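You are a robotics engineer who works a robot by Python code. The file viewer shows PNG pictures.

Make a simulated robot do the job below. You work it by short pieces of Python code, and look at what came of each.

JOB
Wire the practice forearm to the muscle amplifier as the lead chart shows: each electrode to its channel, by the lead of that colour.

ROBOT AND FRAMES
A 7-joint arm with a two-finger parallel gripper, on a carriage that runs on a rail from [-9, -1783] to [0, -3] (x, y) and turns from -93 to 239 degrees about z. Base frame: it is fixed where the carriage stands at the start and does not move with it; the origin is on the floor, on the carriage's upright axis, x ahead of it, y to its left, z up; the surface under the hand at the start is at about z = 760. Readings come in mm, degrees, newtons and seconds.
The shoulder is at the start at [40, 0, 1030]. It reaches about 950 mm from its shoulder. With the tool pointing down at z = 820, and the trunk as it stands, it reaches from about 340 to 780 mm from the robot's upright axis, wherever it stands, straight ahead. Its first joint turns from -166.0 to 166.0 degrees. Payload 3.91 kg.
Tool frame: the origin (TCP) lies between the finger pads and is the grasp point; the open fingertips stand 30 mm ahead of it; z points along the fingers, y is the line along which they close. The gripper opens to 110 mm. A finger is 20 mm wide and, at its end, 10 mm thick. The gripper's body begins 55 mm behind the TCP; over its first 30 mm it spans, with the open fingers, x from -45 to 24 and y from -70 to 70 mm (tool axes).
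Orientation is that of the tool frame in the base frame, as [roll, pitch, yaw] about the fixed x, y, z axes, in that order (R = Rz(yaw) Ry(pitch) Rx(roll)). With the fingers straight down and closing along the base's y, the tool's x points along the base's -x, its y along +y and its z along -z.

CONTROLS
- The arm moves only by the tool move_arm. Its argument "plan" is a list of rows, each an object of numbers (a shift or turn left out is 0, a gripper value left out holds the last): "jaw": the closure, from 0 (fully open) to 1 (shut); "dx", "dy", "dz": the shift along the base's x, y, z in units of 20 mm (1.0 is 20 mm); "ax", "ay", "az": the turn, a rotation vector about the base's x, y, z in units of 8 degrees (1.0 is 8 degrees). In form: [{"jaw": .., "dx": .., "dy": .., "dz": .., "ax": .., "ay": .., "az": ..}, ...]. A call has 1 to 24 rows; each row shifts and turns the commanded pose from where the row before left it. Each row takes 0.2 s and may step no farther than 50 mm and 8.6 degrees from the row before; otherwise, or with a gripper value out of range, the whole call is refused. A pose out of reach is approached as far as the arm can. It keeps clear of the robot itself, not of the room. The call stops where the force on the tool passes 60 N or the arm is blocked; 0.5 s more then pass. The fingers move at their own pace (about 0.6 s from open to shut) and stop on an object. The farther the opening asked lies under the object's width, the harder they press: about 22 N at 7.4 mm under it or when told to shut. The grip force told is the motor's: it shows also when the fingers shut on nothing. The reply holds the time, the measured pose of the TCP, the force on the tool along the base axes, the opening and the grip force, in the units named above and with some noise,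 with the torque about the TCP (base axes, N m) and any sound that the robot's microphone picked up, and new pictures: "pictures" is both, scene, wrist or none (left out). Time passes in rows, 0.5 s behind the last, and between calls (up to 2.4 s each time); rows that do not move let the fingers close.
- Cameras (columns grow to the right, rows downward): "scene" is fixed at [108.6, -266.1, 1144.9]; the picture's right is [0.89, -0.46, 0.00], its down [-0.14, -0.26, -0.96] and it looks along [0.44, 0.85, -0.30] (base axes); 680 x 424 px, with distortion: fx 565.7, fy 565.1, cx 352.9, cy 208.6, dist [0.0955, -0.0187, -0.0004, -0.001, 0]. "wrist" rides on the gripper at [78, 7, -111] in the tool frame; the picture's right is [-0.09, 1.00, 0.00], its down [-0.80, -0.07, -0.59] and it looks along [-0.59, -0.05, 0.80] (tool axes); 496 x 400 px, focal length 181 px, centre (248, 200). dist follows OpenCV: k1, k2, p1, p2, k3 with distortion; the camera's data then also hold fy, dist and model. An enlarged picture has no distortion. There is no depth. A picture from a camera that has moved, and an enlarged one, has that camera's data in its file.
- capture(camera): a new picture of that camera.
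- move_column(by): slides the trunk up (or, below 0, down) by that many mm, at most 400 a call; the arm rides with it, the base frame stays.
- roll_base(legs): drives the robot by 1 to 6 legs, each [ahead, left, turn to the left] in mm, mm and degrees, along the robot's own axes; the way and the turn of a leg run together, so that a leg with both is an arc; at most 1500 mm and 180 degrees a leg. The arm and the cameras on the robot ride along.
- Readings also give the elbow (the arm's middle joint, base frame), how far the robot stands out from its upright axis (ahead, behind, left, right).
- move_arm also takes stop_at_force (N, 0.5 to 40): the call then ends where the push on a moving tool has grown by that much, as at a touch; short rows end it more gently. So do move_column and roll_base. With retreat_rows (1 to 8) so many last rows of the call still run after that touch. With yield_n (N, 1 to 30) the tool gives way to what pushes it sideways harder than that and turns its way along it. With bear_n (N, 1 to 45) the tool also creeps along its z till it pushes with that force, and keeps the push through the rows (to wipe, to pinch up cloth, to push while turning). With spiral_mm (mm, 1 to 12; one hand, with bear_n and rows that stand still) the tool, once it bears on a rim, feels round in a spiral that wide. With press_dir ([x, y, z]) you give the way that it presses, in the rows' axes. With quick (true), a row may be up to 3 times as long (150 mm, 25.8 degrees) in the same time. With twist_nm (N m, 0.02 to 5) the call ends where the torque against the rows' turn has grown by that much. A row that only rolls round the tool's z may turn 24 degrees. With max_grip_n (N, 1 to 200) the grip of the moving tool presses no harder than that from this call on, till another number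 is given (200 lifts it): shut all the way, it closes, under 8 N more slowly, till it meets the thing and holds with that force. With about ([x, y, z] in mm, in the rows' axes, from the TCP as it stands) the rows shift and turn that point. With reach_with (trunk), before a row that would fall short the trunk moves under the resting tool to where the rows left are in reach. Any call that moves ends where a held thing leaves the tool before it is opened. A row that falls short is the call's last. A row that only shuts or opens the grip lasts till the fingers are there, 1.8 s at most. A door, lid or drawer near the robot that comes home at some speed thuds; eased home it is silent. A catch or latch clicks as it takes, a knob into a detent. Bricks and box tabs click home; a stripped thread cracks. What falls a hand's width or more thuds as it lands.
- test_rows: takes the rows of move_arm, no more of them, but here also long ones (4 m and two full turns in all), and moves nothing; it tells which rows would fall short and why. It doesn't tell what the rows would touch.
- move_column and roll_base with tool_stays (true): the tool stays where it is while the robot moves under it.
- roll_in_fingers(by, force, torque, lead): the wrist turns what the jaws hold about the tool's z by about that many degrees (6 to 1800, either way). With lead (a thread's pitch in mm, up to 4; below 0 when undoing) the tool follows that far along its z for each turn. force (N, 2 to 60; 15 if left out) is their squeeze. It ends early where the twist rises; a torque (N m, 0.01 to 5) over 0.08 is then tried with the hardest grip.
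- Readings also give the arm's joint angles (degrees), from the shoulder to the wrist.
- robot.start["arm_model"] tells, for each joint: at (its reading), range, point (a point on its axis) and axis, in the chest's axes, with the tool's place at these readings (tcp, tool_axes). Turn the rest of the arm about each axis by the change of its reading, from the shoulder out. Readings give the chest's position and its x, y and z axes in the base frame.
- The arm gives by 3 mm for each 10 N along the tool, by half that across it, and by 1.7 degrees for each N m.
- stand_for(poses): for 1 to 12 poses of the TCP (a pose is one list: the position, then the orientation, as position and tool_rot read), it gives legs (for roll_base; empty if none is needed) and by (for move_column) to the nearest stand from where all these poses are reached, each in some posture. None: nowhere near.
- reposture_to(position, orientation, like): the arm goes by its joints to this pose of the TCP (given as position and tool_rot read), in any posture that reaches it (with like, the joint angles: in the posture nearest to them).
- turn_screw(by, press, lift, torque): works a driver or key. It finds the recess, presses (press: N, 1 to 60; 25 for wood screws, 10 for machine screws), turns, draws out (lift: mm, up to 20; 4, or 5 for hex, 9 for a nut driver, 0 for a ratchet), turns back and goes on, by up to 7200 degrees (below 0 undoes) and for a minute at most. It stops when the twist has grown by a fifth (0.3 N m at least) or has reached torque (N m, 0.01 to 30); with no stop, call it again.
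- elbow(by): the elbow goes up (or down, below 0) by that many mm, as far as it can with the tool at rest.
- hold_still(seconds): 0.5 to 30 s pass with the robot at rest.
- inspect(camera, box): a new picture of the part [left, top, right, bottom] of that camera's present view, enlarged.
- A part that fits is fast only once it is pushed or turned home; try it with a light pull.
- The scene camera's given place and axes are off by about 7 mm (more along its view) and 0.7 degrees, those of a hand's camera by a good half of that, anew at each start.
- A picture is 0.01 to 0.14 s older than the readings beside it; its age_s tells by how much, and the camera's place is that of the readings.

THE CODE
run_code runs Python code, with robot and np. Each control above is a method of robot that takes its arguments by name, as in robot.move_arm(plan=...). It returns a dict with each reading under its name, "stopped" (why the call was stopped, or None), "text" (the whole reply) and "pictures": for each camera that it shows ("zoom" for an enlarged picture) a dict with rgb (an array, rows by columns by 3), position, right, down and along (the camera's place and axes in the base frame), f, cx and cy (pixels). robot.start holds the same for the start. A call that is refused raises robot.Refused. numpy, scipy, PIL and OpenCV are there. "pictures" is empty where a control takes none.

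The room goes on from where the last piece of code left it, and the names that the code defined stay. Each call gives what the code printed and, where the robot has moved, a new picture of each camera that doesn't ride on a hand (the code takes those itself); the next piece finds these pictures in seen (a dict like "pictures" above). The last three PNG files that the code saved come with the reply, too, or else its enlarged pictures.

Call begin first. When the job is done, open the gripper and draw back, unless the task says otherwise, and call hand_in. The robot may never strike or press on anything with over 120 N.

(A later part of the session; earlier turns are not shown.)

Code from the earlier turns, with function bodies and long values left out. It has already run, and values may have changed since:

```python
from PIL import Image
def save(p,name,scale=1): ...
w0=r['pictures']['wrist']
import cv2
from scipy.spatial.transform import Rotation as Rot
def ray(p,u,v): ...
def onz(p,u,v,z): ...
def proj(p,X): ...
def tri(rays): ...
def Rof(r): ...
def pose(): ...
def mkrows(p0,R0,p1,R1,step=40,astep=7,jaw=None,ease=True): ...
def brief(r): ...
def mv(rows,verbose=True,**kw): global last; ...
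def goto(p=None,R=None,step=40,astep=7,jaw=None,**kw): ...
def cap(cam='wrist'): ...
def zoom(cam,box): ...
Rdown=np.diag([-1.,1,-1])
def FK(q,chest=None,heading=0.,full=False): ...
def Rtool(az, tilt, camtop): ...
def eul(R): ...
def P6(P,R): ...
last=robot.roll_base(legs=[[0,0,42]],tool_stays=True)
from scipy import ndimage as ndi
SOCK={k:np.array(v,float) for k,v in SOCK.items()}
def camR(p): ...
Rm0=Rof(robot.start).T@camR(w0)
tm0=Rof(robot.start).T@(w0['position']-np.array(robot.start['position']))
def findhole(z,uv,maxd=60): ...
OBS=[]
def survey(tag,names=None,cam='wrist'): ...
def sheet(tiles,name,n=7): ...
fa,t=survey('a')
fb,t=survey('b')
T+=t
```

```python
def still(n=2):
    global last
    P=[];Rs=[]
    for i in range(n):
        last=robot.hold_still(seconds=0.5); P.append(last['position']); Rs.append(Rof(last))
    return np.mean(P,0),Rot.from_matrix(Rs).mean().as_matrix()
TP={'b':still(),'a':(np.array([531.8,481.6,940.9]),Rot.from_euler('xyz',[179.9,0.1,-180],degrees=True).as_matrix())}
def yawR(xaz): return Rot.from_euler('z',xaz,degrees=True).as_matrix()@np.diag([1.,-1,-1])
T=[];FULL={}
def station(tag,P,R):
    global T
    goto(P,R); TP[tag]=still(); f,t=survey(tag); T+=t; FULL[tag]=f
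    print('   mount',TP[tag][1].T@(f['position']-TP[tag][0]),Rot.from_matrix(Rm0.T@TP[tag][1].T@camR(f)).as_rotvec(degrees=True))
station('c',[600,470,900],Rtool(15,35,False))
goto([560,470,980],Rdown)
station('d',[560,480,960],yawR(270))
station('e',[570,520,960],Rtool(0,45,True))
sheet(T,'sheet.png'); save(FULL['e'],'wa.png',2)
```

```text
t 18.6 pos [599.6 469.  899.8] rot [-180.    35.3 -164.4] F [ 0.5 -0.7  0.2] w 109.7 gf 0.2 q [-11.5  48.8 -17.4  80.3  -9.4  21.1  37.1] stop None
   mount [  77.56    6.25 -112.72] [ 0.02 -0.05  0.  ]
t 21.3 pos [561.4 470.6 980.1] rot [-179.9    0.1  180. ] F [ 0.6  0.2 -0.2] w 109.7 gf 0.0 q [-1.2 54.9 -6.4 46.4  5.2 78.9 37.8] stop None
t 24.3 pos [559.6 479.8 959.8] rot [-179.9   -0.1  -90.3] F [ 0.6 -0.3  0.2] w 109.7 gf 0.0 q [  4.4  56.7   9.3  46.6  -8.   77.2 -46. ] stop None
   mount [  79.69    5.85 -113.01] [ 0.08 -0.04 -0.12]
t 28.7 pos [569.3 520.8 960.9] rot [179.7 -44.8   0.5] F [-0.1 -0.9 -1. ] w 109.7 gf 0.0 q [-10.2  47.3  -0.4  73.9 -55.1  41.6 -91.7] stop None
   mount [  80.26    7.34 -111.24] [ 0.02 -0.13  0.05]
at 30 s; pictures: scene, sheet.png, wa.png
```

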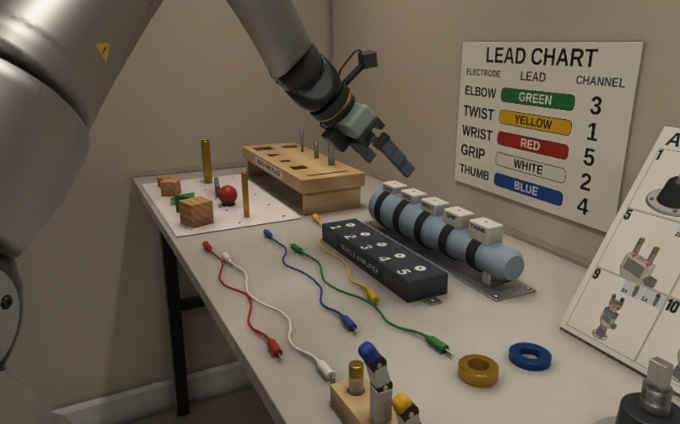

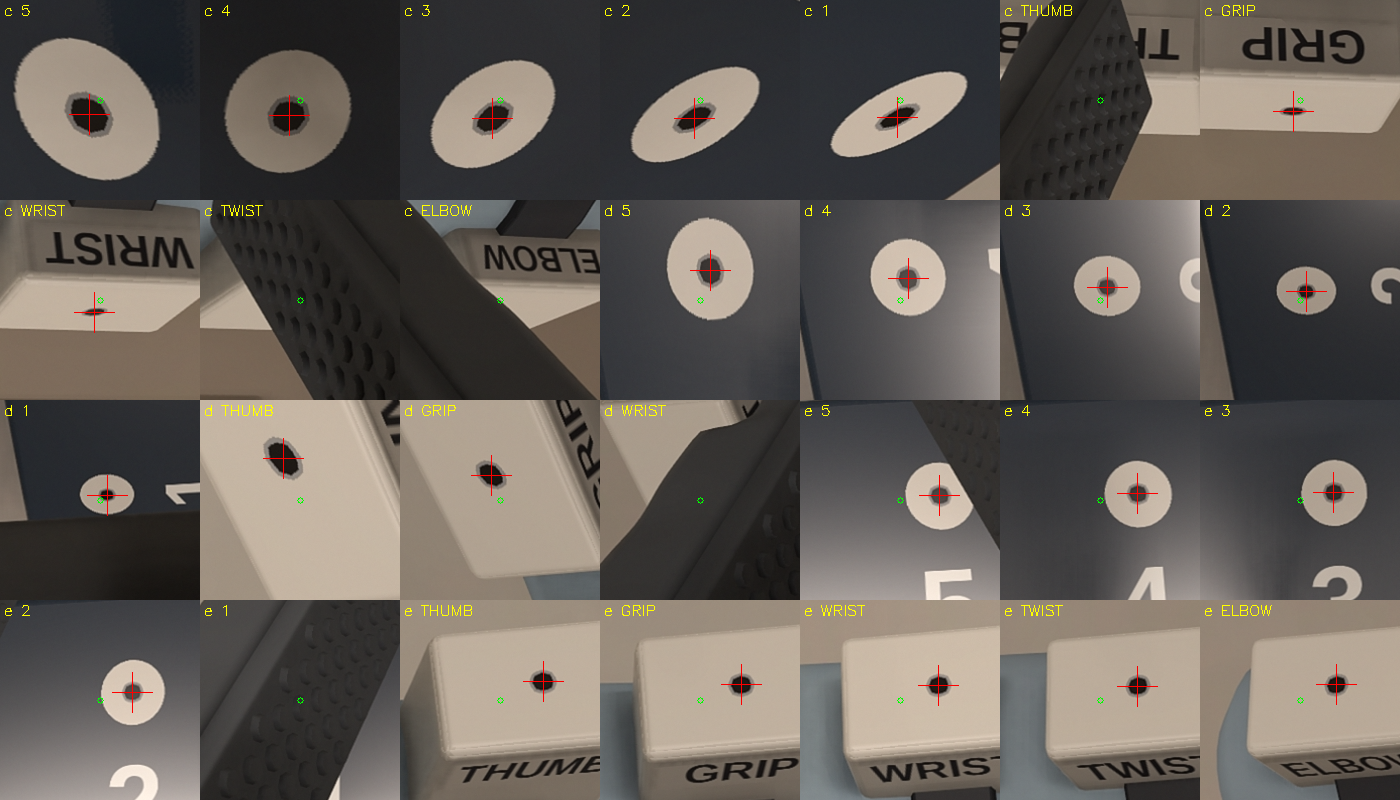

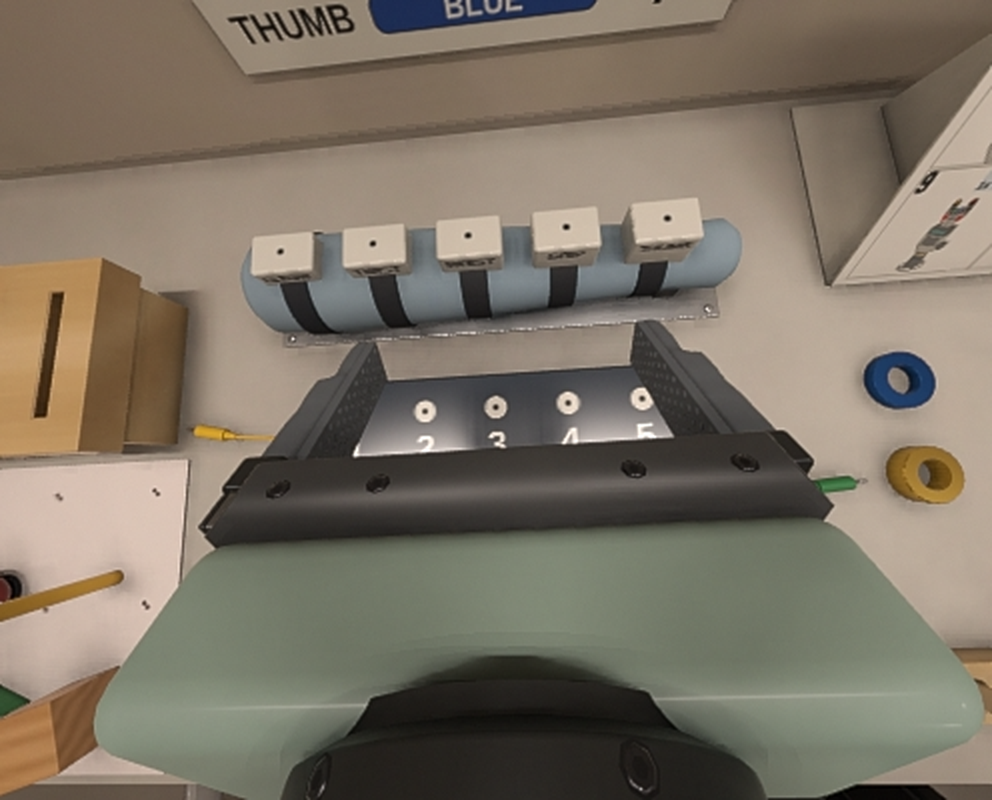

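```python
z=zoom('scene',[270,30,440,190]); save(z,'z1.png',2)
T=[]
station('f',[630,560,950],Rtool(15,62,True))
R=Rtool(33,66,True); P=np.array([702,685,872+60])-27*R[:,2]
p0,R0=pose(); print(robot.test_rows(plan=mkrows(p0,R0,P,R))['text'])
station('g',P,R); print(P,last['text'])
sheet(T,'sheet.png'); save(FULL['g'],'wa.png',2)
```

```text
t 30.9 pos [630.2 559.3 950.4] rot [-179.6  -61.9   14.3] F [-0.2 -0.4 -0.3] w 109.7 gf 0.1 q [-17.8  55.6 -18.4  70.6 -80.7  20.8 -68.7] stop None
   mount [  80.47    7.87 -109.01] [ 0.05 -0.12 -0.05]
every row is in reach
t 33.2 pos [681.3 672.6 940.7] rot [179.4 -66.   33.9] F [0.1 1.1 0.8] w 109.7 gf 0.1 q [  -4.3   76.2    8.6   29.5  -67.5   17.8 -115.7] stop None
   mount [  79.47    8.15 -110.73] [ 0.03  0.01 -0.05]
[681.31 671.57 942.98] time_s: 34.2
position: [681.1, 672.5, 941.0]
tool_rot: [179.5, -66.1, 33.9]
ft_force: [0.3, -0.3, -0.5]
mean force: [0.05, -0.07, 0.05]
ft_torque: [-0.03, 0.0, -0.01]
grip_width: 109.7
gripper_force: 0.1
joint angles: [-4.3, 76.2, 8.4, 29.6, -67.6, 17.6, -115.5]
elbow: [291.9, 299.8, 1082.7]
trunk travel left (down, up): [-475.0, 115.0]
robot x, y, heading: [-0.2, 3.7, 41.3]
stands out: [996.0, 1411.0, 281.0, 1568.0]
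chest position: [-0.3, -0.5, 1031.4]
chest axes: [[0.7511, 0.6602, 0.0], [-0.6602, 0.7511, 0.0], [0.0, 0.0, 1.0]]
at 34 s; pictures: scene, z1.png, sheet.png, wa.png
```

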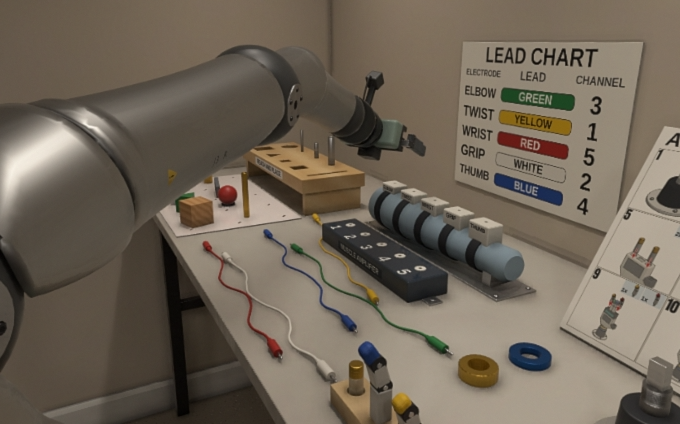

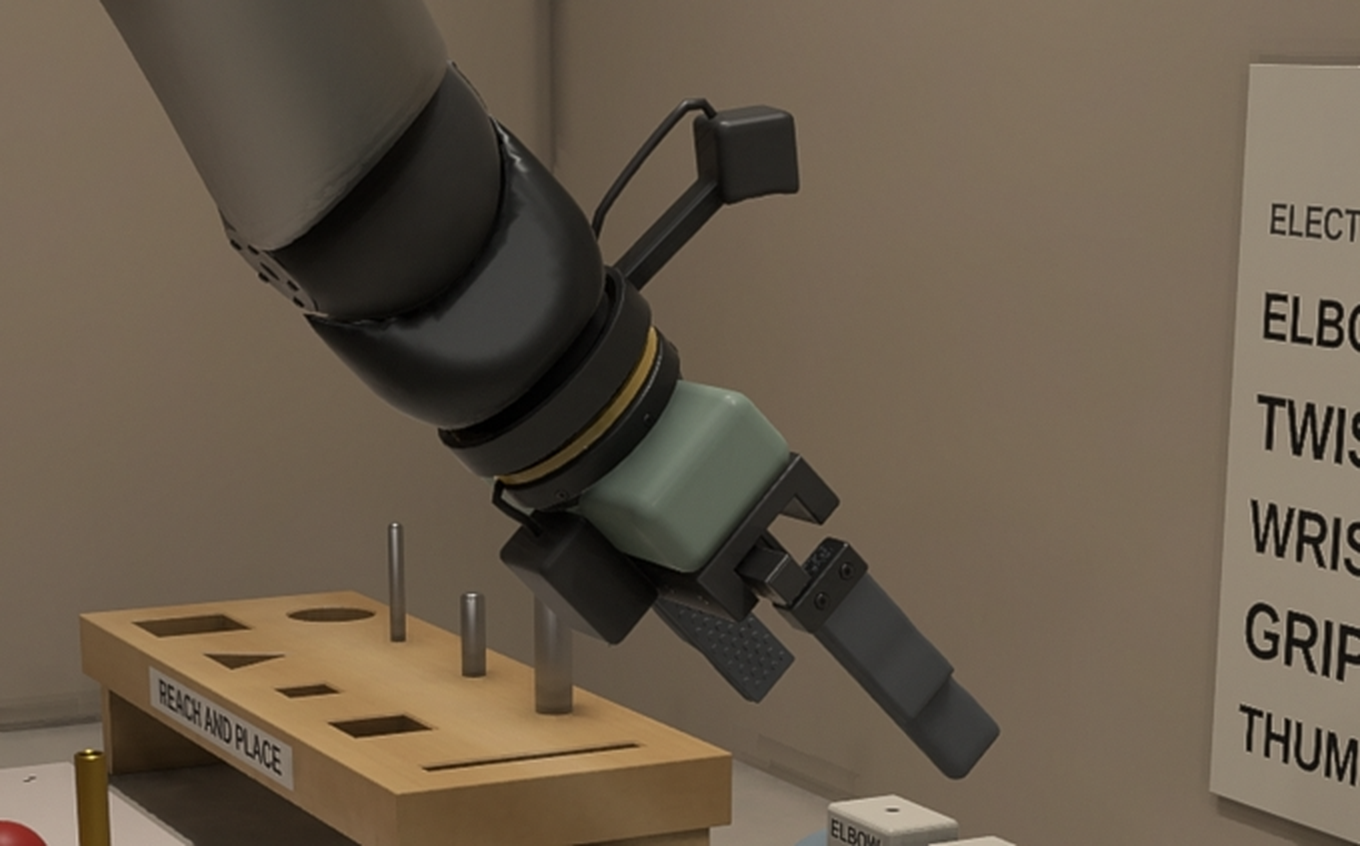

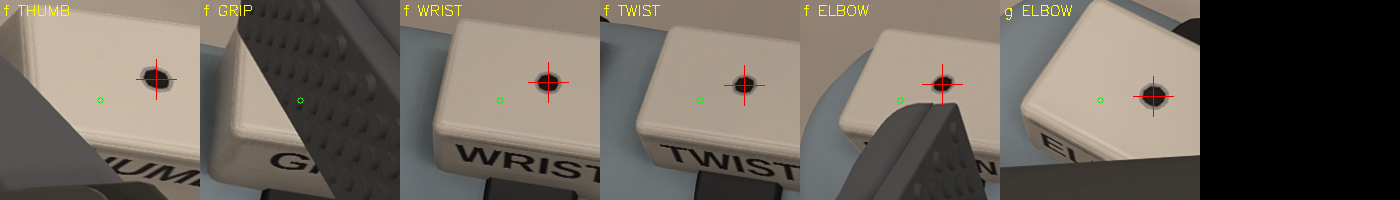

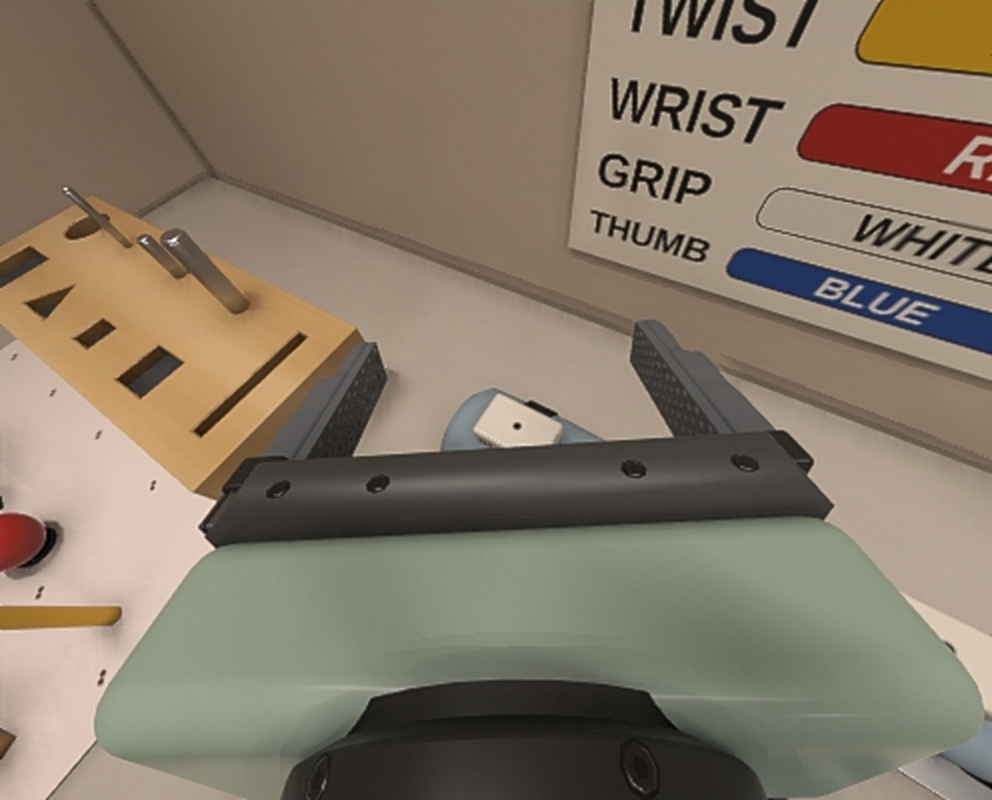

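```python
from scipy.optimize import least_squares
names=list(SOCK)
def bundle(mode,verbose=True):
    def unpack(x):
        return x[:3],Rot.from_rotvec(x[3:6],degrees=True).as_matrix(),x[6:9],Rot.from_rotvec(x[9:12],degrees=True).as_matrix(),{k:SOCK[k]+x[12+3*i:15+3*i] for i,k in enumerate(names)},x[42:]
    def res(x,raw=False):
        dt,dR,st,sR,S,ex=unpack(x); out=[]
        for o in OBS:
            if o['cam']=='scene': pos=o['pos']+st; R=o['R']@sR
            elif mode=='cam': pos=o['pos']+o['R']@Rm0.T@dt; R=o['R']@dR
            else:
                P,Rt=TP[o['tag']]; pos=P+Rt@(np.array([78,7,-111.])+dt); R=Rt@Rm0@dR
            c=R.T@(S[o['k']]-pos); f=1+(ex[0] if o['cam']=='wrist' else ex[1])
            out+=list((c[:2]/c[2]*f-o['xy'])*c[2])
        if raw: return np.array(out).reshape(-1,2)
        return np.r_[np.array(out)/0.3,x[:3]/4,x[3:6]/0.5,x[6:9]/7,x[9:12]/0.7,ex/0.003]
    s=least_squares(res,np.zeros(44)); r=res(s.x,True)
    print(mode,'rms',np.sqrt((r**2).mean()),'mount',s.x[:6],'scene',s.x[6:12],'f',s.x[42:]*100)
    for tag in sorted(set(o['tag'] for o in OBS)):
        m=np.array([o['tag']==tag for o in OBS]); print('  ',tag,r[m].mean(0),r[m].std(0))
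    U=unpack(s.x)
    for k in names: print('  ',k,U[4][k])
    return U
Uc=bundle('cam'); Ut=bundle('tcp')
```

```text
cam rms 0.44851343089350026 mount [-2.26 -3.78 -0.6   0.48 -0.11 -0.02] scene [-1.5  -2.22 -1.17  0.38  0.58  0.18] f [-0.47 -0.01]
   S [-0.  0.] [0.1  0.07]
   a [ 0.28 -0.33] [0.09 0.06]
   b [ 0.38 -0.27] [0.61 0.48]
   c [-0.7   0.06] [0.39 0.19]
   d [-0.04  0.61] [0.12 0.08]
   e [ 0.3  -0.42] [0.25 0.18]
   f [-0.32  0.66] [0.04 0.14]
   g [-0.01 -0.36] [0. 0.]
   5 [586.18 413.61 796.49]
   4 [586.55 473.84 796.58]
   3 [586.85 534.01 796.8 ]
   2 [587.44 594.3  796.97]
   1 [587.43 653.65 797.66]
   THUMB [704.22 403.17 858.34]
   GRIP [704.26 473.29 858.61]
   WRIST [704.55 543.41 859.06]
   TWIST [705.01 613.23 859.16]
   ELBOW [705.04 682.82 859.59]
tcp rms 0.20566256003546857 mount [-1.5  -3.96 -1.41  0.6  -0.16 -0.13] scene [-0.11  1.75  0.2   0.15  0.55  0.03] f [-0.12 -0.02]
   S [-0. -0.] [0.05 0.09]
   a [ 0.39 -0.2 ] [0.17 0.02]
   b [-0.03 -0.11] [0.21 0.06]
   c [-0.18  0.11] [0.12 0.07]
   d [-0.08  0.13] [0.11 0.14]
   e [ 0.26 -0.  ] [0.11 0.14]
   f [-0.46 -0.02] [0.2  0.12]
   g [-0.08 -0.  ] [0. 0.]
   5 [585.14 414.21 796.02]
   4 [585.52 474.22 795.82]
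   3 [585.86 534.27 795.69]
   2 [586.28 594.58 795.46]
   1 [586.55 654.53 795.51]
   THUMB [702.01 403.74 858.1 ]
   GRIP [702.75 473.85 857.54]
   WRIST [702.99 543.76 857.65]
   TWIST [703.45 613.86 857.58]
   ELBOW [703.99 684.09 857.33]
at 34 s; pictures: none, as the robot has not moved
```

```python
dtm,dRm,sct,scR,S_,ex=Ut
SK={}
for grp,z in ((['5','4','3','2','1'],795.7),(['THUMB','GRIP','WRIST','TWIST','ELBOW'],857.6)):
    A=np.array([S_[k] for k in grp]); i=np.arange(5)
    for j,k in enumerate(grp): SK[k]=np.array([np.polyval(np.polyfit(i,A[:,0],1),j),np.polyval(np.polyfit(i,A[:,1],1),j),z])
print(SK)
TM=np.array([78,7,-111.])+dtm; RM=Rm0@dRm
def fix(p,cam,PR=None):
    p=dict(p)
    if cam=='wrist':
        P,R=PR if PR is not None else pose()
        p['position']=P+R@TM; C=R@RM; p['f']=p['f']*(1+ex[0]); p['PR']=(P,R)
    else:
        C=camR(p)@scR; p['position']=np.array(p['position'])+sct
    p['right'],p['down'],p['along']=C[:,0],C[:,1],C[:,2]
    return p
PRs=None
def settle(n=2):
    global PRs
    PRs=still(n); return PRs
def W(): return fix(cap('wrist'),'wrist',PRs)
def Sc(): return fix(cap('scene'),'scene')
def Z(cam,X,k=6):
    full=W() if cam=='wrist' else Sc()
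    Wd,H=(496,400) if cam=='wrist' else (680,424)
    u,v=proj(full,X); bw,bh=int(round(Wd/k)),int(round(H/k))
    l=int(np.clip(u-bw/2,0,Wd-bw)); t=int(np.clip(v-bh/2,0,H-bh))
    return fix(zoom(cam,[l,t,l+bw,t+bh]),cam,PRs)
goto([570,520,1000],Rtool(0,45,True))
goto([520,470,980],yawR(270))
goto([560,420,900],Rdown)
settle()
za=Z('wrist',[503,414,767],5); save(za,'z1.png',2)
w=W(); save(w,'wa.png',2)
zs=Z('scene',[503,414,767],6); save(zs,'z2.png',2)
```

```text
{'5': array([585.15, 414.16, 795.7 ]), '4': array([585.51, 474.26, 795.7 ]), '3': array([585.87, 534.36, 795.7 ]), '2': array([586.23, 594.46, 795.7 ]), '1': array([586.58, 654.56, 795.7 ]), 'THUMB': array([702.11, 403.72, 857.6 ]), 'GRIP': array([702.57, 473.79, 857.6 ]), 'WRIST': array([703.04, 543.86, 857.6 ]), 'TWIST': array([703.5 , 613.93, 857.6 ]), 'ELBOW': array([703.97, 684.  , 857.6 ])}
t 35.9 pos [570.9 519.8 999.1] rot [-179.7  -45.1   -0.1] F [ 0.5 -0.4  0.5] w 109.7 gf 0.1 q [ -6.9  44.9   5.1  72.  -56.1  46.1 -94.4] stop None
t 39.4 pos [520.5 470.6 979.4] rot [179.6   0.1 -90.4] F [ 0.5 -0.2 -0.3] w 109.7 gf 0.1 q [  4.6  48.2  10.9  59.6  -8.1  73.1 -43.3] stop None
t 42.5 pos [559.9 419.  902.1] rot [-179.8    0.1 -179.8] F [-0.8 -0.3  0.3] w 109.7 gf 0.0 q [ 0.3 51.7 -8.3 65.7  7.  63.  32.4] stop None
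at 43 s; pictures: scene, z1.png, wa.png, z2.png
```

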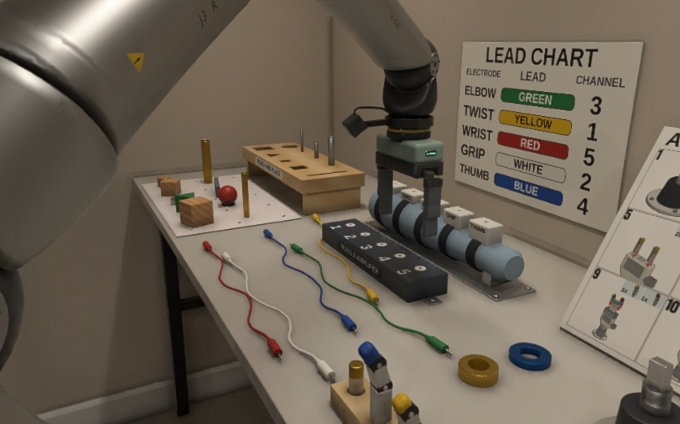

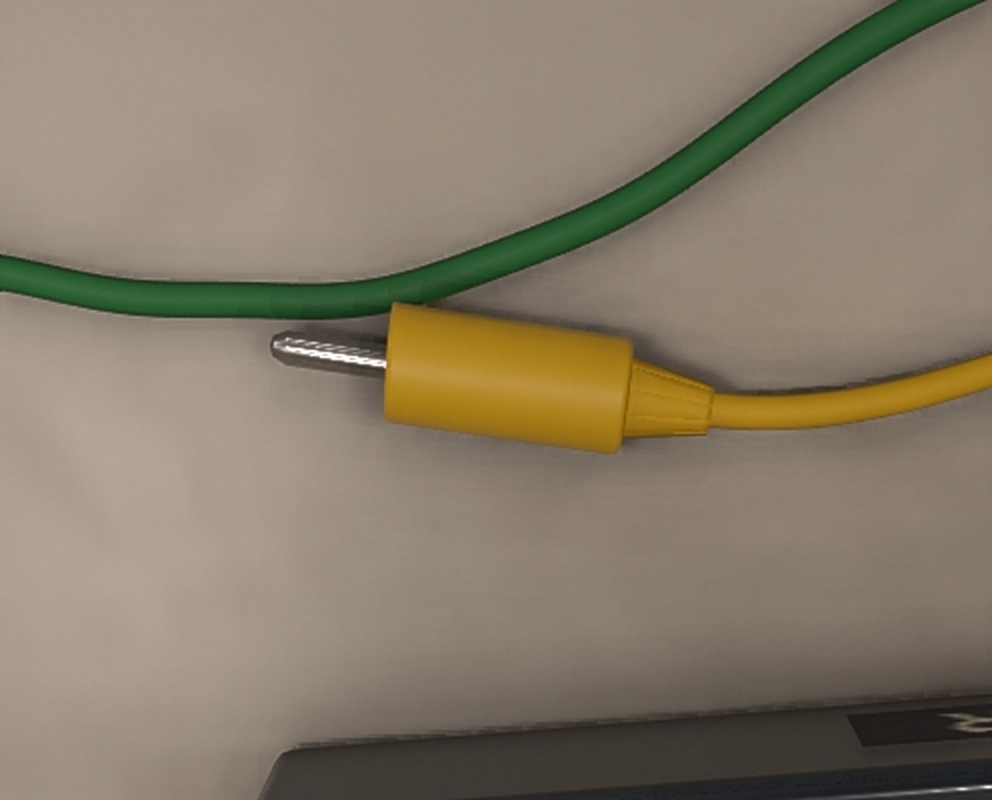

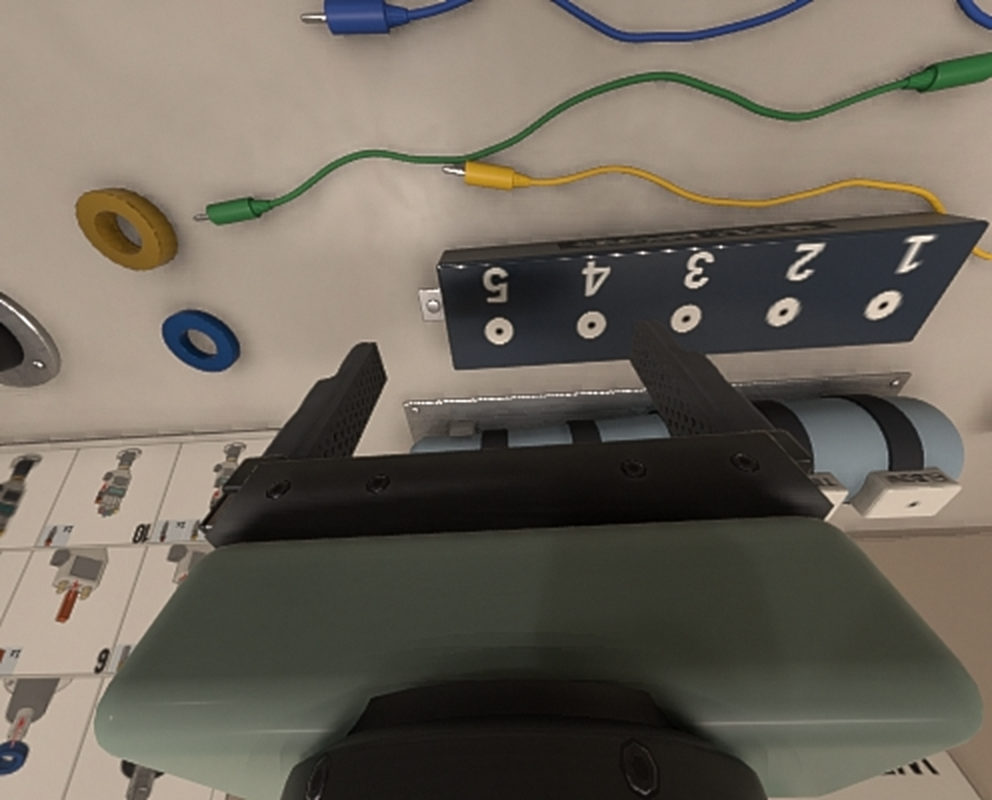

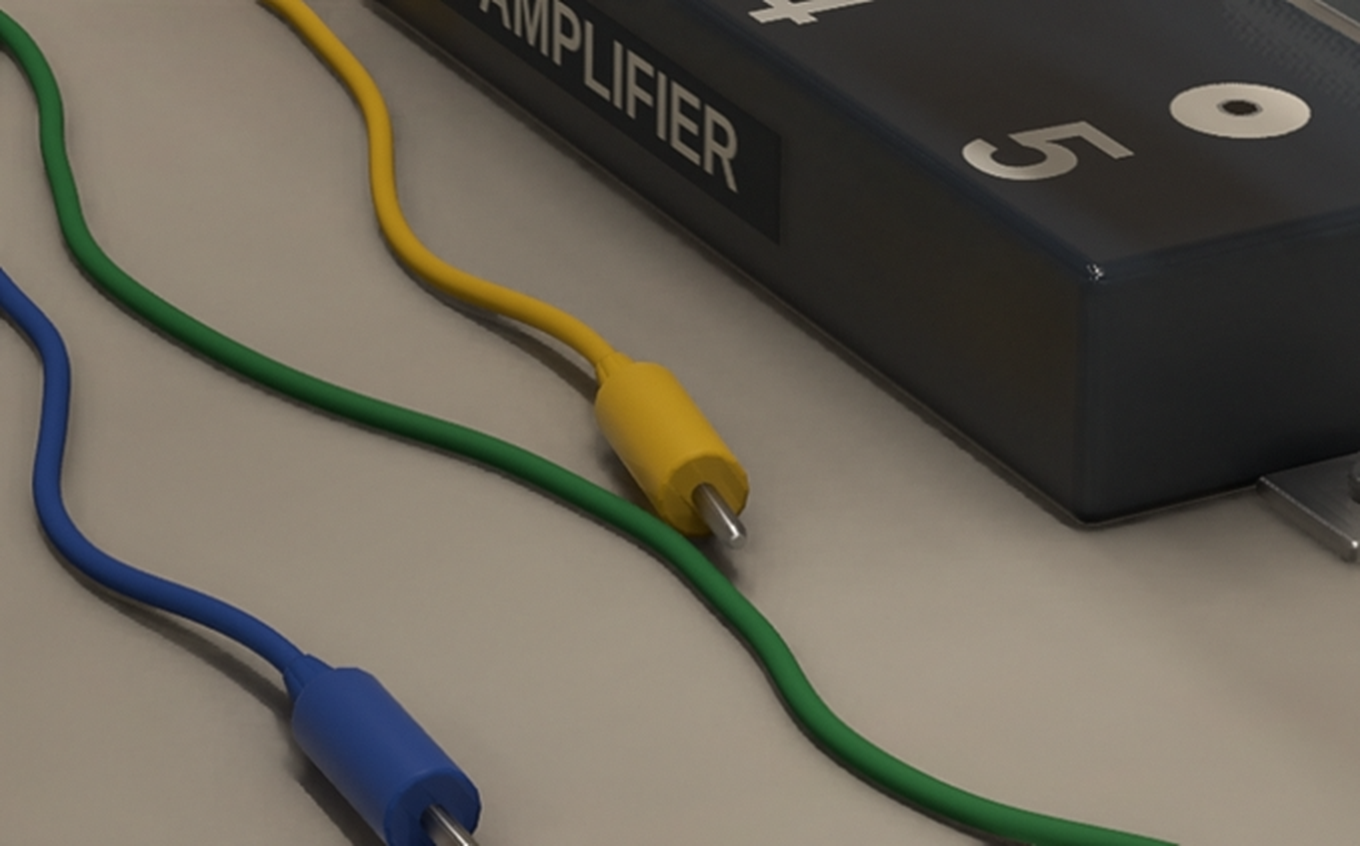

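```python
def pz(p,u,v,z,s=2): return onz(p,(u+0.5)/s-0.5,(v+0.5)/s-0.5,z)
def rs(p,u,v,s=2): return ray(p,(u+0.5)/s-0.5,(v+0.5)/s-0.5)
print('tip',tri([rs(za,271,346),rs(zs,738,541)]))
print('relief end',tri([rs(za,712,409),rs(zs,607,362)]))
pts={k:pz(za,*v,767) for k,v in dict(tip=(271,346),f1=(394,303),f2=(386,418),b1=(632,340),b2=(619,453),rel=(712,409),c1=(780,395),c2=(780,430),p1=(350,343),p2=(348,375)).items()}
for k in pts: print(k,pts[k])
n=np.linalg.norm
print('dia',n(pts['f1']-pts['f2']),n(pts['b1']-pts['b2']),'len',n(pts['f1']-pts['b1']),n(pts['f2']-pts['b2']),'pin',n(pts['tip']-(pts['f1']+pts['f2'])/2),n(pts['p1']-pts['p2']),'rel',n(pts['rel']-(pts['b1']+pts['b2'])/2),'cable',n(pts['c1']-pts['c2']))
for uv in [(400,292),(600,220),(750,130),(900,15)]: print('green',pz(za,*uv,762))
print('amp corner',pz(w,440,266,795.7),pz(w,987,221,795.7),pz(w,455,368,795.7))
def topview(p,z=763,x0=270,x1=780,y0=150,y1=900,s=1.6):
    ys=np.arange(y1,y0,-1/s); xs=np.arange(x1,x0,-1/s)
    Y,X=np.meshgrid(ys,xs); d=np.stack([X,Y,np.full_like(X,z)],-1)-p['position']
    zz=d@p['along']; x=d@p['right']/zz; y=d@p['down']/zz
    if p.get('dist') is not None:
        k=p['dist']; r2=x*x+y*y; sc=1+k[0]*r2+k[1]*r2*r2; x=x*sc;y=y*sc
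    u=(p['cx']+p['f']*x).astype(np.float32); v=(p['cy']+p.get('fy',p['f'])*y).astype(np.float32); u[zz<1]=-1
    im=cv2.remap(np.asarray(p['rgb']),u,v,cv2.INTER_CUBIC)
    for yy in range(int(np.ceil(y0/50)*50),y1,50):
        c=int((y1-yy)*s); cv2.putText(im,str(yy),(c-14,12),0,0.4,(0,255,255),1)
        for xx in range(int(np.ceil(x0/50)*50),x1,50):
            rr=int((x1-xx)*s); cv2.drawMarker(im,(c,rr),(0,255,255),cv2.MARKER_CROSS,5,1); cv2.putText(im,str(xx),(0,rr+4),0,0.4,(0,255,255),1)
    return im
w0f=fix(w0,'wrist',(np.array(robot.start['position']),Rof(robot.start)))
Image.fromarray(topview(w0f,y0=100)).save('top.png')
```

```text
tip (array([494.95, 387.61, 766.01]), [0.5121365098812451, 0.512136509881301])
relief end (array([505.12, 438.56, 766.67]), [0.7297249817705599, 0.7297249817705876])
tip [495.36 387.5  767.  ]
f1 [492.39 402.24 767.  ]
f2 [503.55 399.83 767.  ]
b1 [498.15 429.17 767.  ]
b2 [509.35 427.04 767.  ]
rel [505.74 438.19 767.  ]
c1 [504.97 446.16 767.  ]
c2 [508.52 446.15 767.  ]
p1 [495.81 396.67 767.  ]
p2 [498.91 395.98 767.  ]
dia 11.42032061287867 11.404539818444691 len 27.544171834998533 27.81929680248472 pin 13.78529470242935 3.1770918104399586 rel 10.279616264361541 cable 3.551079768247676
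green [491.57 402.67 762.  ]
green [486.64 426.28 762.  ]
green [479.84 443.43 762.  ]
green [471.24 459.7  762.  ]
amp corner [541.36 381.97 795.7 ] [541.32 683.31 795.7 ] [611.24 380.43 795.7 ]
at 43 s; pictures: top.png
```

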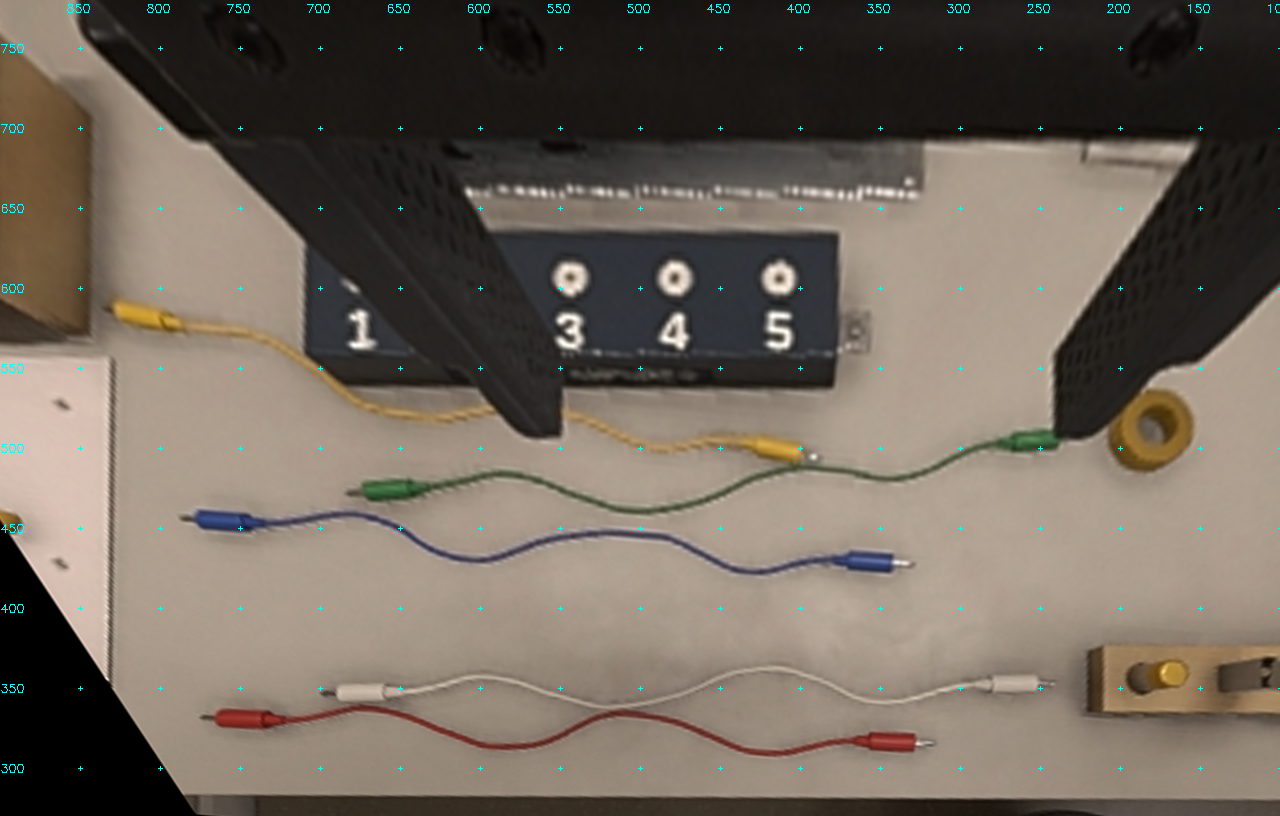

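```python
def perr(P,R,P1,R1): return np.array(P1)-P, Rot.from_matrix(R1@R.T).as_rotvec(degrees=True)
def fine(P1,R1,tol=0.5,atol=0.4,it=4,verbose=True):
    for i in range(it+1):
        P,R=settle(1 if i<it else 2); dp,rv=perr(P,R,P1,R1)
        if (n(dp)<tol and n(rv)<atol) or i==it: break
        mv(mkrows(P,R,P1,R1,step=10,astep=3),verbose=False)
        if last['stopped']: break
    if verbose: print('fine',i,'err',dp,rv,'F',np.array(last['mean force']),'w',last['grip_width'],'q',np.array(last['joint angles']))
def shift(d,step=5,**kw):
    P,R=pose(); return mv(mkrows(P,R,P+np.array(d,float),R,step=step),**kw)
goto([482,482,860],Rdown,jaw=1.0)
goto([482,482,800],Rdown,step=20); fine([482,482,800],Rdown)
r=shift([0,0,-14],step=1,stop_at_force=3); print(r['text'])
settle(); print(last['position'],last['mean force'])
zs=Z('scene',[482,482,775],5); save(zs,'z2.png',1.5)
```

```text
t 44.6 pos [480.3 481.3 859.6] rot [179.9  -0.3 179.9] F [ 0.4 -0.1  0.3] w 0.0 gf 17.5 q [-8.2 52.  -7.7 72.6  7.6 56.1 40.6] stop None
t 45.7 pos [482.2 483.2 800.6] rot [-179.8    0.2  180. ] F [ 0.2  0.6 -0.5] w 0.0 gf 17.1 q [-8.3 57.4 -7.5 72.2  7.9 50.8 40.7] stop None
fine 4 err [-0.55  0.5  -0.95] [ 0.2 -0.1 -0. ] F [-0.32  0.05 -0.08] w 0.0 q [-8.1 57.5 -7.4 72.1  7.9 51.2 40.5]
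time_s: 53.8
position: [482.7, 482.1, 790.3]
tool_rot: [-179.8, -0.1, 180.0]
ft_force: [-0.4, -0.8, -0.2]
ft_torque: [-0.02, 0.01, 0.03]
grip_width: 0.0
gripper_force: 17.2
joint angles: [-8.0, 58.4, -7.3, 72.0, 8.0, 50.3, 40.4]
elbow: [256.8, 284.1, 1198.0]
joints allow a turn about the tool's z of: [160.0, -250.0]
trunk travel left (down, up): [-475.0, 115.0]
robot x, y, heading: [-0.2, 3.7, 41.3]
stands out: [736.0, 1411.0, 281.0, 1568.0]
chest position: [-0.3, -0.5, 1031.7]
chest axes: [[0.7511, 0.6602, 0.0], [-0.6602, 0.7511, 0.0], [0.0, 0.0, 1.0]]
stopped in row 13: the force on the tool changed by as much as was asked; the commanded pose now lies on the row's line, as far along as the tool got
t 53.8 pos [482.7 482.1 790.3] rot [-179.8   -0.1  180. ] F [-0.4 -0.8 -0.2] w 0.0 gf 17.2 q [-8.  58.4 -7.3 72.   8.  50.3 40.4] stop stopped in row 13: the force on the tool changed by as much as was asked; the commanded pose now lies on the row's line, as far along as the tool got
time_s: 53.8
position: [482.7, 482.1, 790.3]
tool_rot: [-179.8, -0.1, 180.0]
ft_force: [-0.4, -0.8, -0.2]
ft_torque: [-0.02, 0.01, 0.03]
grip_width: 0.0
gripper_force: 17.2
joint angles: [-8.0, 58.4, -7.3, 72.0, 8.0, 50.3, 40.4]
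elbow: [256.8, 284.1, 1198.0]
joints allow a turn about the tool's z of: [160.0, -250.0]
trunk travel left (down, up): [-475.0, 115.0]
robot x, y, heading: [-0.2, 3.7, 41.3]
stands out: [736.0, 1411.0, 281.0, 1568.0]
chest position: [-0.3, -0.5, 1031.7]
chest axes: [[0.7511, 0.6602, 0.0], [-0.6602, 0.7511, 0.0], [0.0, 0.0, 1.0]]
stopped in row 13: the force on the tool changed by as much as was asked; the commanded pose now lies on the row's line, as far along as the tool got
[482.8, 482.1, 790.3] [0.24, -0.07, -0.29]
at 55 s; pictures: scene, z2.png
```

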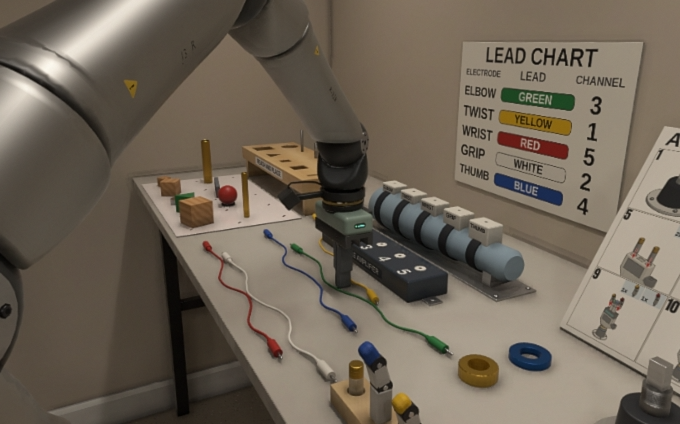

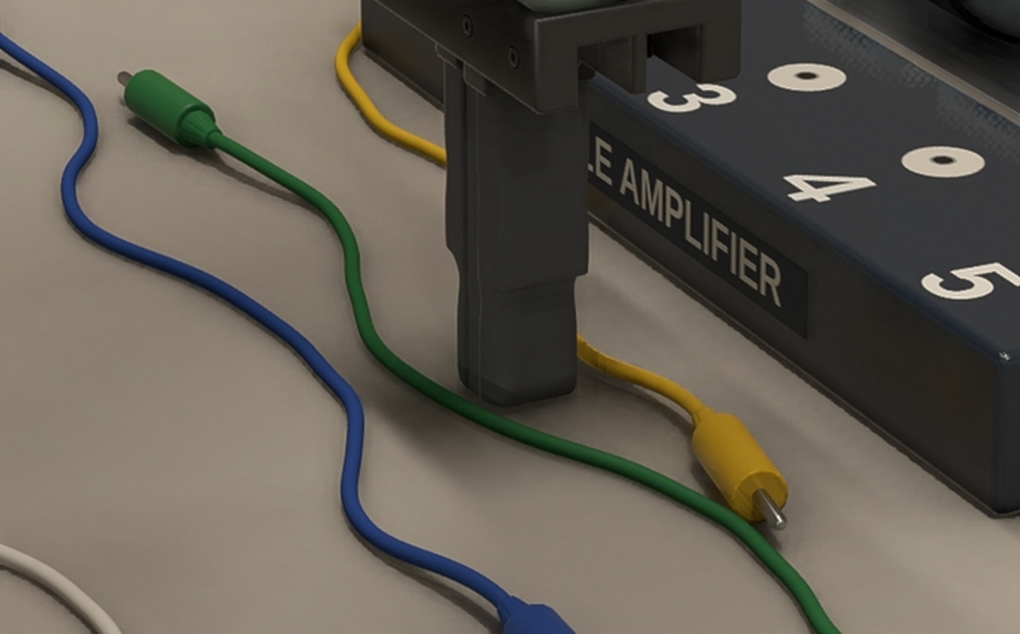

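```python
goto([480,460,791.0],Rdown,step=6,stop_at_force=8)
goto([471,400,791.0],Rdown,step=6,stop_at_force=8)
shift([3,0,0]);shift([0,0,50],step=15)
goto([540,430,900],Rdown,jaw=0.7)
settle(); w=W(); save(w,'wa.png',2)
za=Z('wrist',[500,414,767],4); save(za,'z1.png',2)
```

```text
t 56.0 pos [480.  458.6 790.7] rot [179.7   0.3 179.9] F [-0.2 -0.6 -0.1] w 0.0 gf 17.4 q [-6.8 55.8 -7.1 77.5  8.1 46.9 38.7] stop None
t 58.9 pos [472.4 398.1 791.3] rot [-179.7    0.1  179.9] F [-0.4 -0.4  0.7] w 0.0 gf 17.7 q [-3.7 50.2 -7.  89.5  8.  40.9 34.6] stop None
t 59.7 pos [475.2 398.2 790.1] rot [-179.7    0.1  179.9] F [0.7 0.4 0.4] w 0.0 gf 17.7 q [-3.5 50.7 -7.  88.6  8.  41.3 34.4] stop None
t 61.0 pos [474.9 400.4 842. ] rot [-179.7    0.1  179.9] F [ 0.2 -0.3  0.2] w 0.0 gf 16.8 q [-4.  45.7 -7.7 88.7  7.4 46.2 34.9] stop None
t 62.0 pos [540.2 431.9 899.2] rot [ 180.    -0.5 -179.5] F [0.1 0.4 0. ] w 33.0 gf 0.1 q [-1.2 50.9 -7.8 67.7  7.2 62.3 33.8] stop None
at 63 s; pictures: scene, wa.png, z1.png
```

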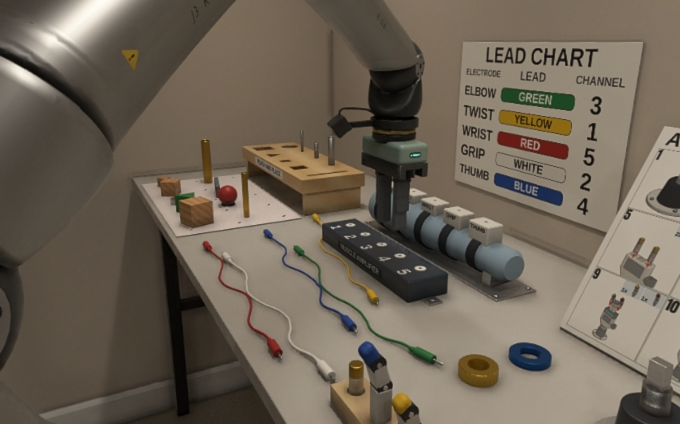

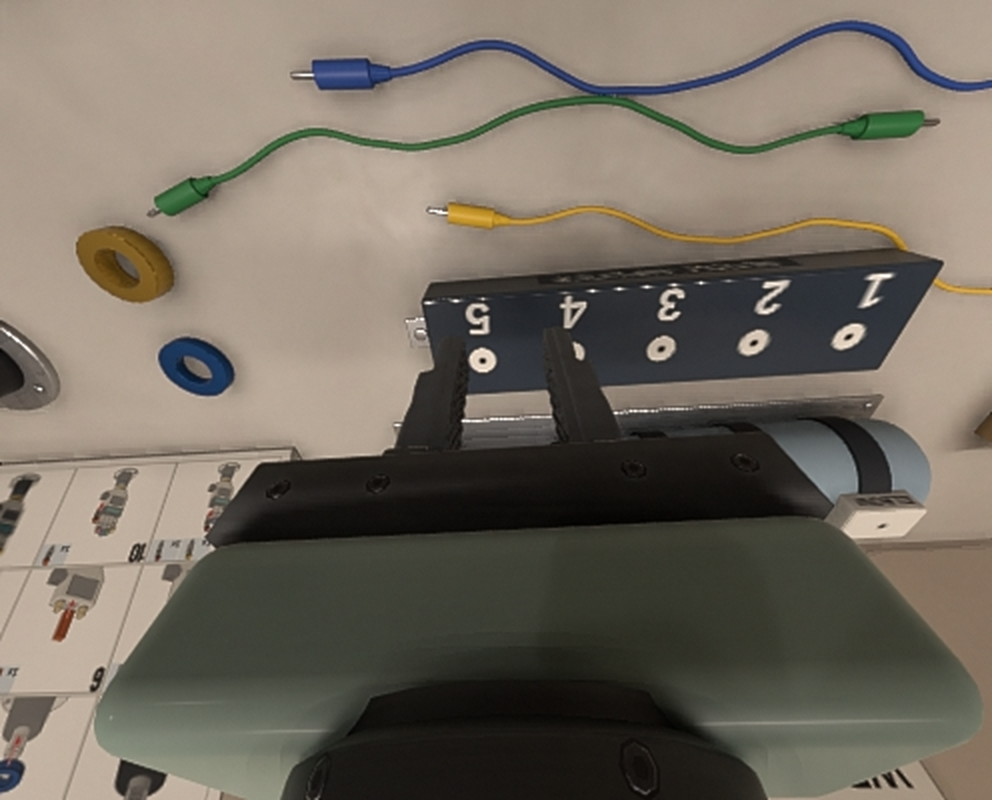

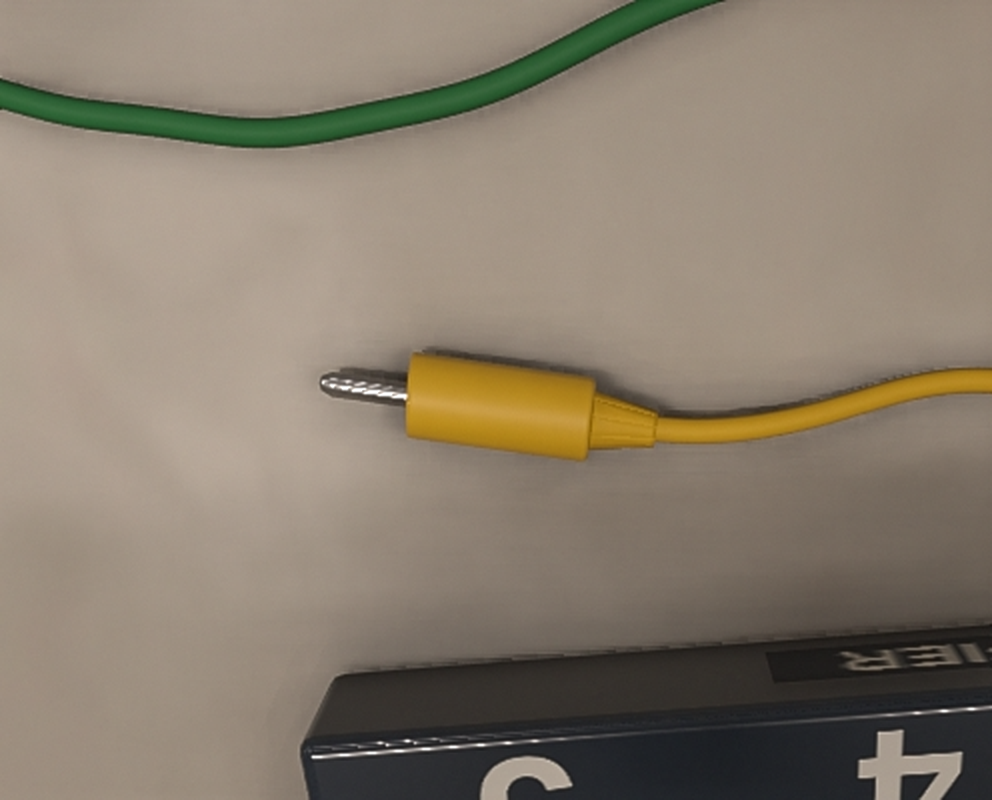

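```python
ZT=760.2; ZA=ZT+6
def plugpose(p,tip,rel,s=2):
    a=pz(p,*tip,ZA,s); b=pz(p,*rel,ZA,s); d=(a-b)/n(a-b)
    print('len',n(a-b)); return (a+b)/2-2*d,d     # body centre, pin direction
def grasp_pose(C,d,a,opt,fw=3.0,clear=0.3):
    az=np.degrees(np.arctan2(d[1],d[0])); R=Rtool(az,a,opt==1)
    F=C+fw*d; F[2]=ZT+clear+10*np.sin(np.radians(a))
    return F-30*R[:,2],R
def drawplug(p,C,d,im=None,s=2,col=(255,0,255)):
    if im is None: im=np.asarray(Image.fromarray(np.asarray(p['rgb'])).resize((p['rgb'].shape[1]*s,p['rgb'].shape[0]*s),Image.LANCZOS)).copy()
    v=C-p['position']; e1=np.cross(d,v); e1/=n(e1); e2=np.cross(d,e1)
    def P(X): 
        uv=(proj(p,X)+0.5)*s-0.5; return (int(round(uv[0])),int(round(uv[1])))
    for sgn in (-1,1):
        cv2.line(im,P(C+14*d+sgn*6*e1),P(C-14*d+sgn*6*e1),col,1,cv2.LINE_AA)
        cv2.line(im,P(C+14*d+sgn*1.7*e1),P(C+28*d+sgn*1.7*e1),col,1,cv2.LINE_AA)
    for t,r in ((14,6),(-14,6),(28,1.7),(-24,2.6)):
        pts=np.array([P(C+t*d+r*(np.cos(u)*e1+np.sin(u)*e2)) for u in np.linspace(0,2*np.pi,24)],np.int32)
        cv2.polylines(im,[pts],True,col,1,cv2.LINE_AA)
    return im
def show(im,name): Image.fromarray(im).save(name)
C,d=plugpose(za,(320,382),(656,430)); print(C,d)
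Pg,Rg=grasp_pose(C,d,35,1); print(Pg)
p0,R0=pose(); rows=mkrows(p0,R0,Pg+[0,0,70],Rg); print(robot.test_rows(plan=rows+mkrows(Pg+[0,0,70],Rg,Pg,Rg))['text'])
goto(Pg+[0,0,70],Rg,jaw=0.77)
goto(Pg+[0,0,25],Rg,step=15); settle()
za=Z('wrist',C,5); show(drawplug(za,C,d),'z1.png')
zs=Z('scene',C+[0,0,20],4); show(drawplug(zs,C,d),'z2.png')
```

```text
len 51.836062169984054
[500.2  414.56 766.2 ] [-0.21 -0.98  0.  ]
[503.12 428.46 790.81]
every row is in reach
t 65.9 pos [500.9 426.6 859.8] rot [ 179.7  -34.9 -102.2] F [-1.   0.1 -0.1] w 24.9 gf 0.1 q [ -4.9  69.1  -0.6  43.4 -17.   97.9 -29.6] stop None
t 66.9 pos [503.4 429.4 814.4] rot [-179.5  -35.1 -102. ] F [ 0.5  0.8 -1.1] w 24.9 gf 0.0 q [ -5.1  73.8  -0.9  41.1 -17.3  95.3 -29. ] stop None
at 68 s; pictures: scene, z1.png, z2.png
```

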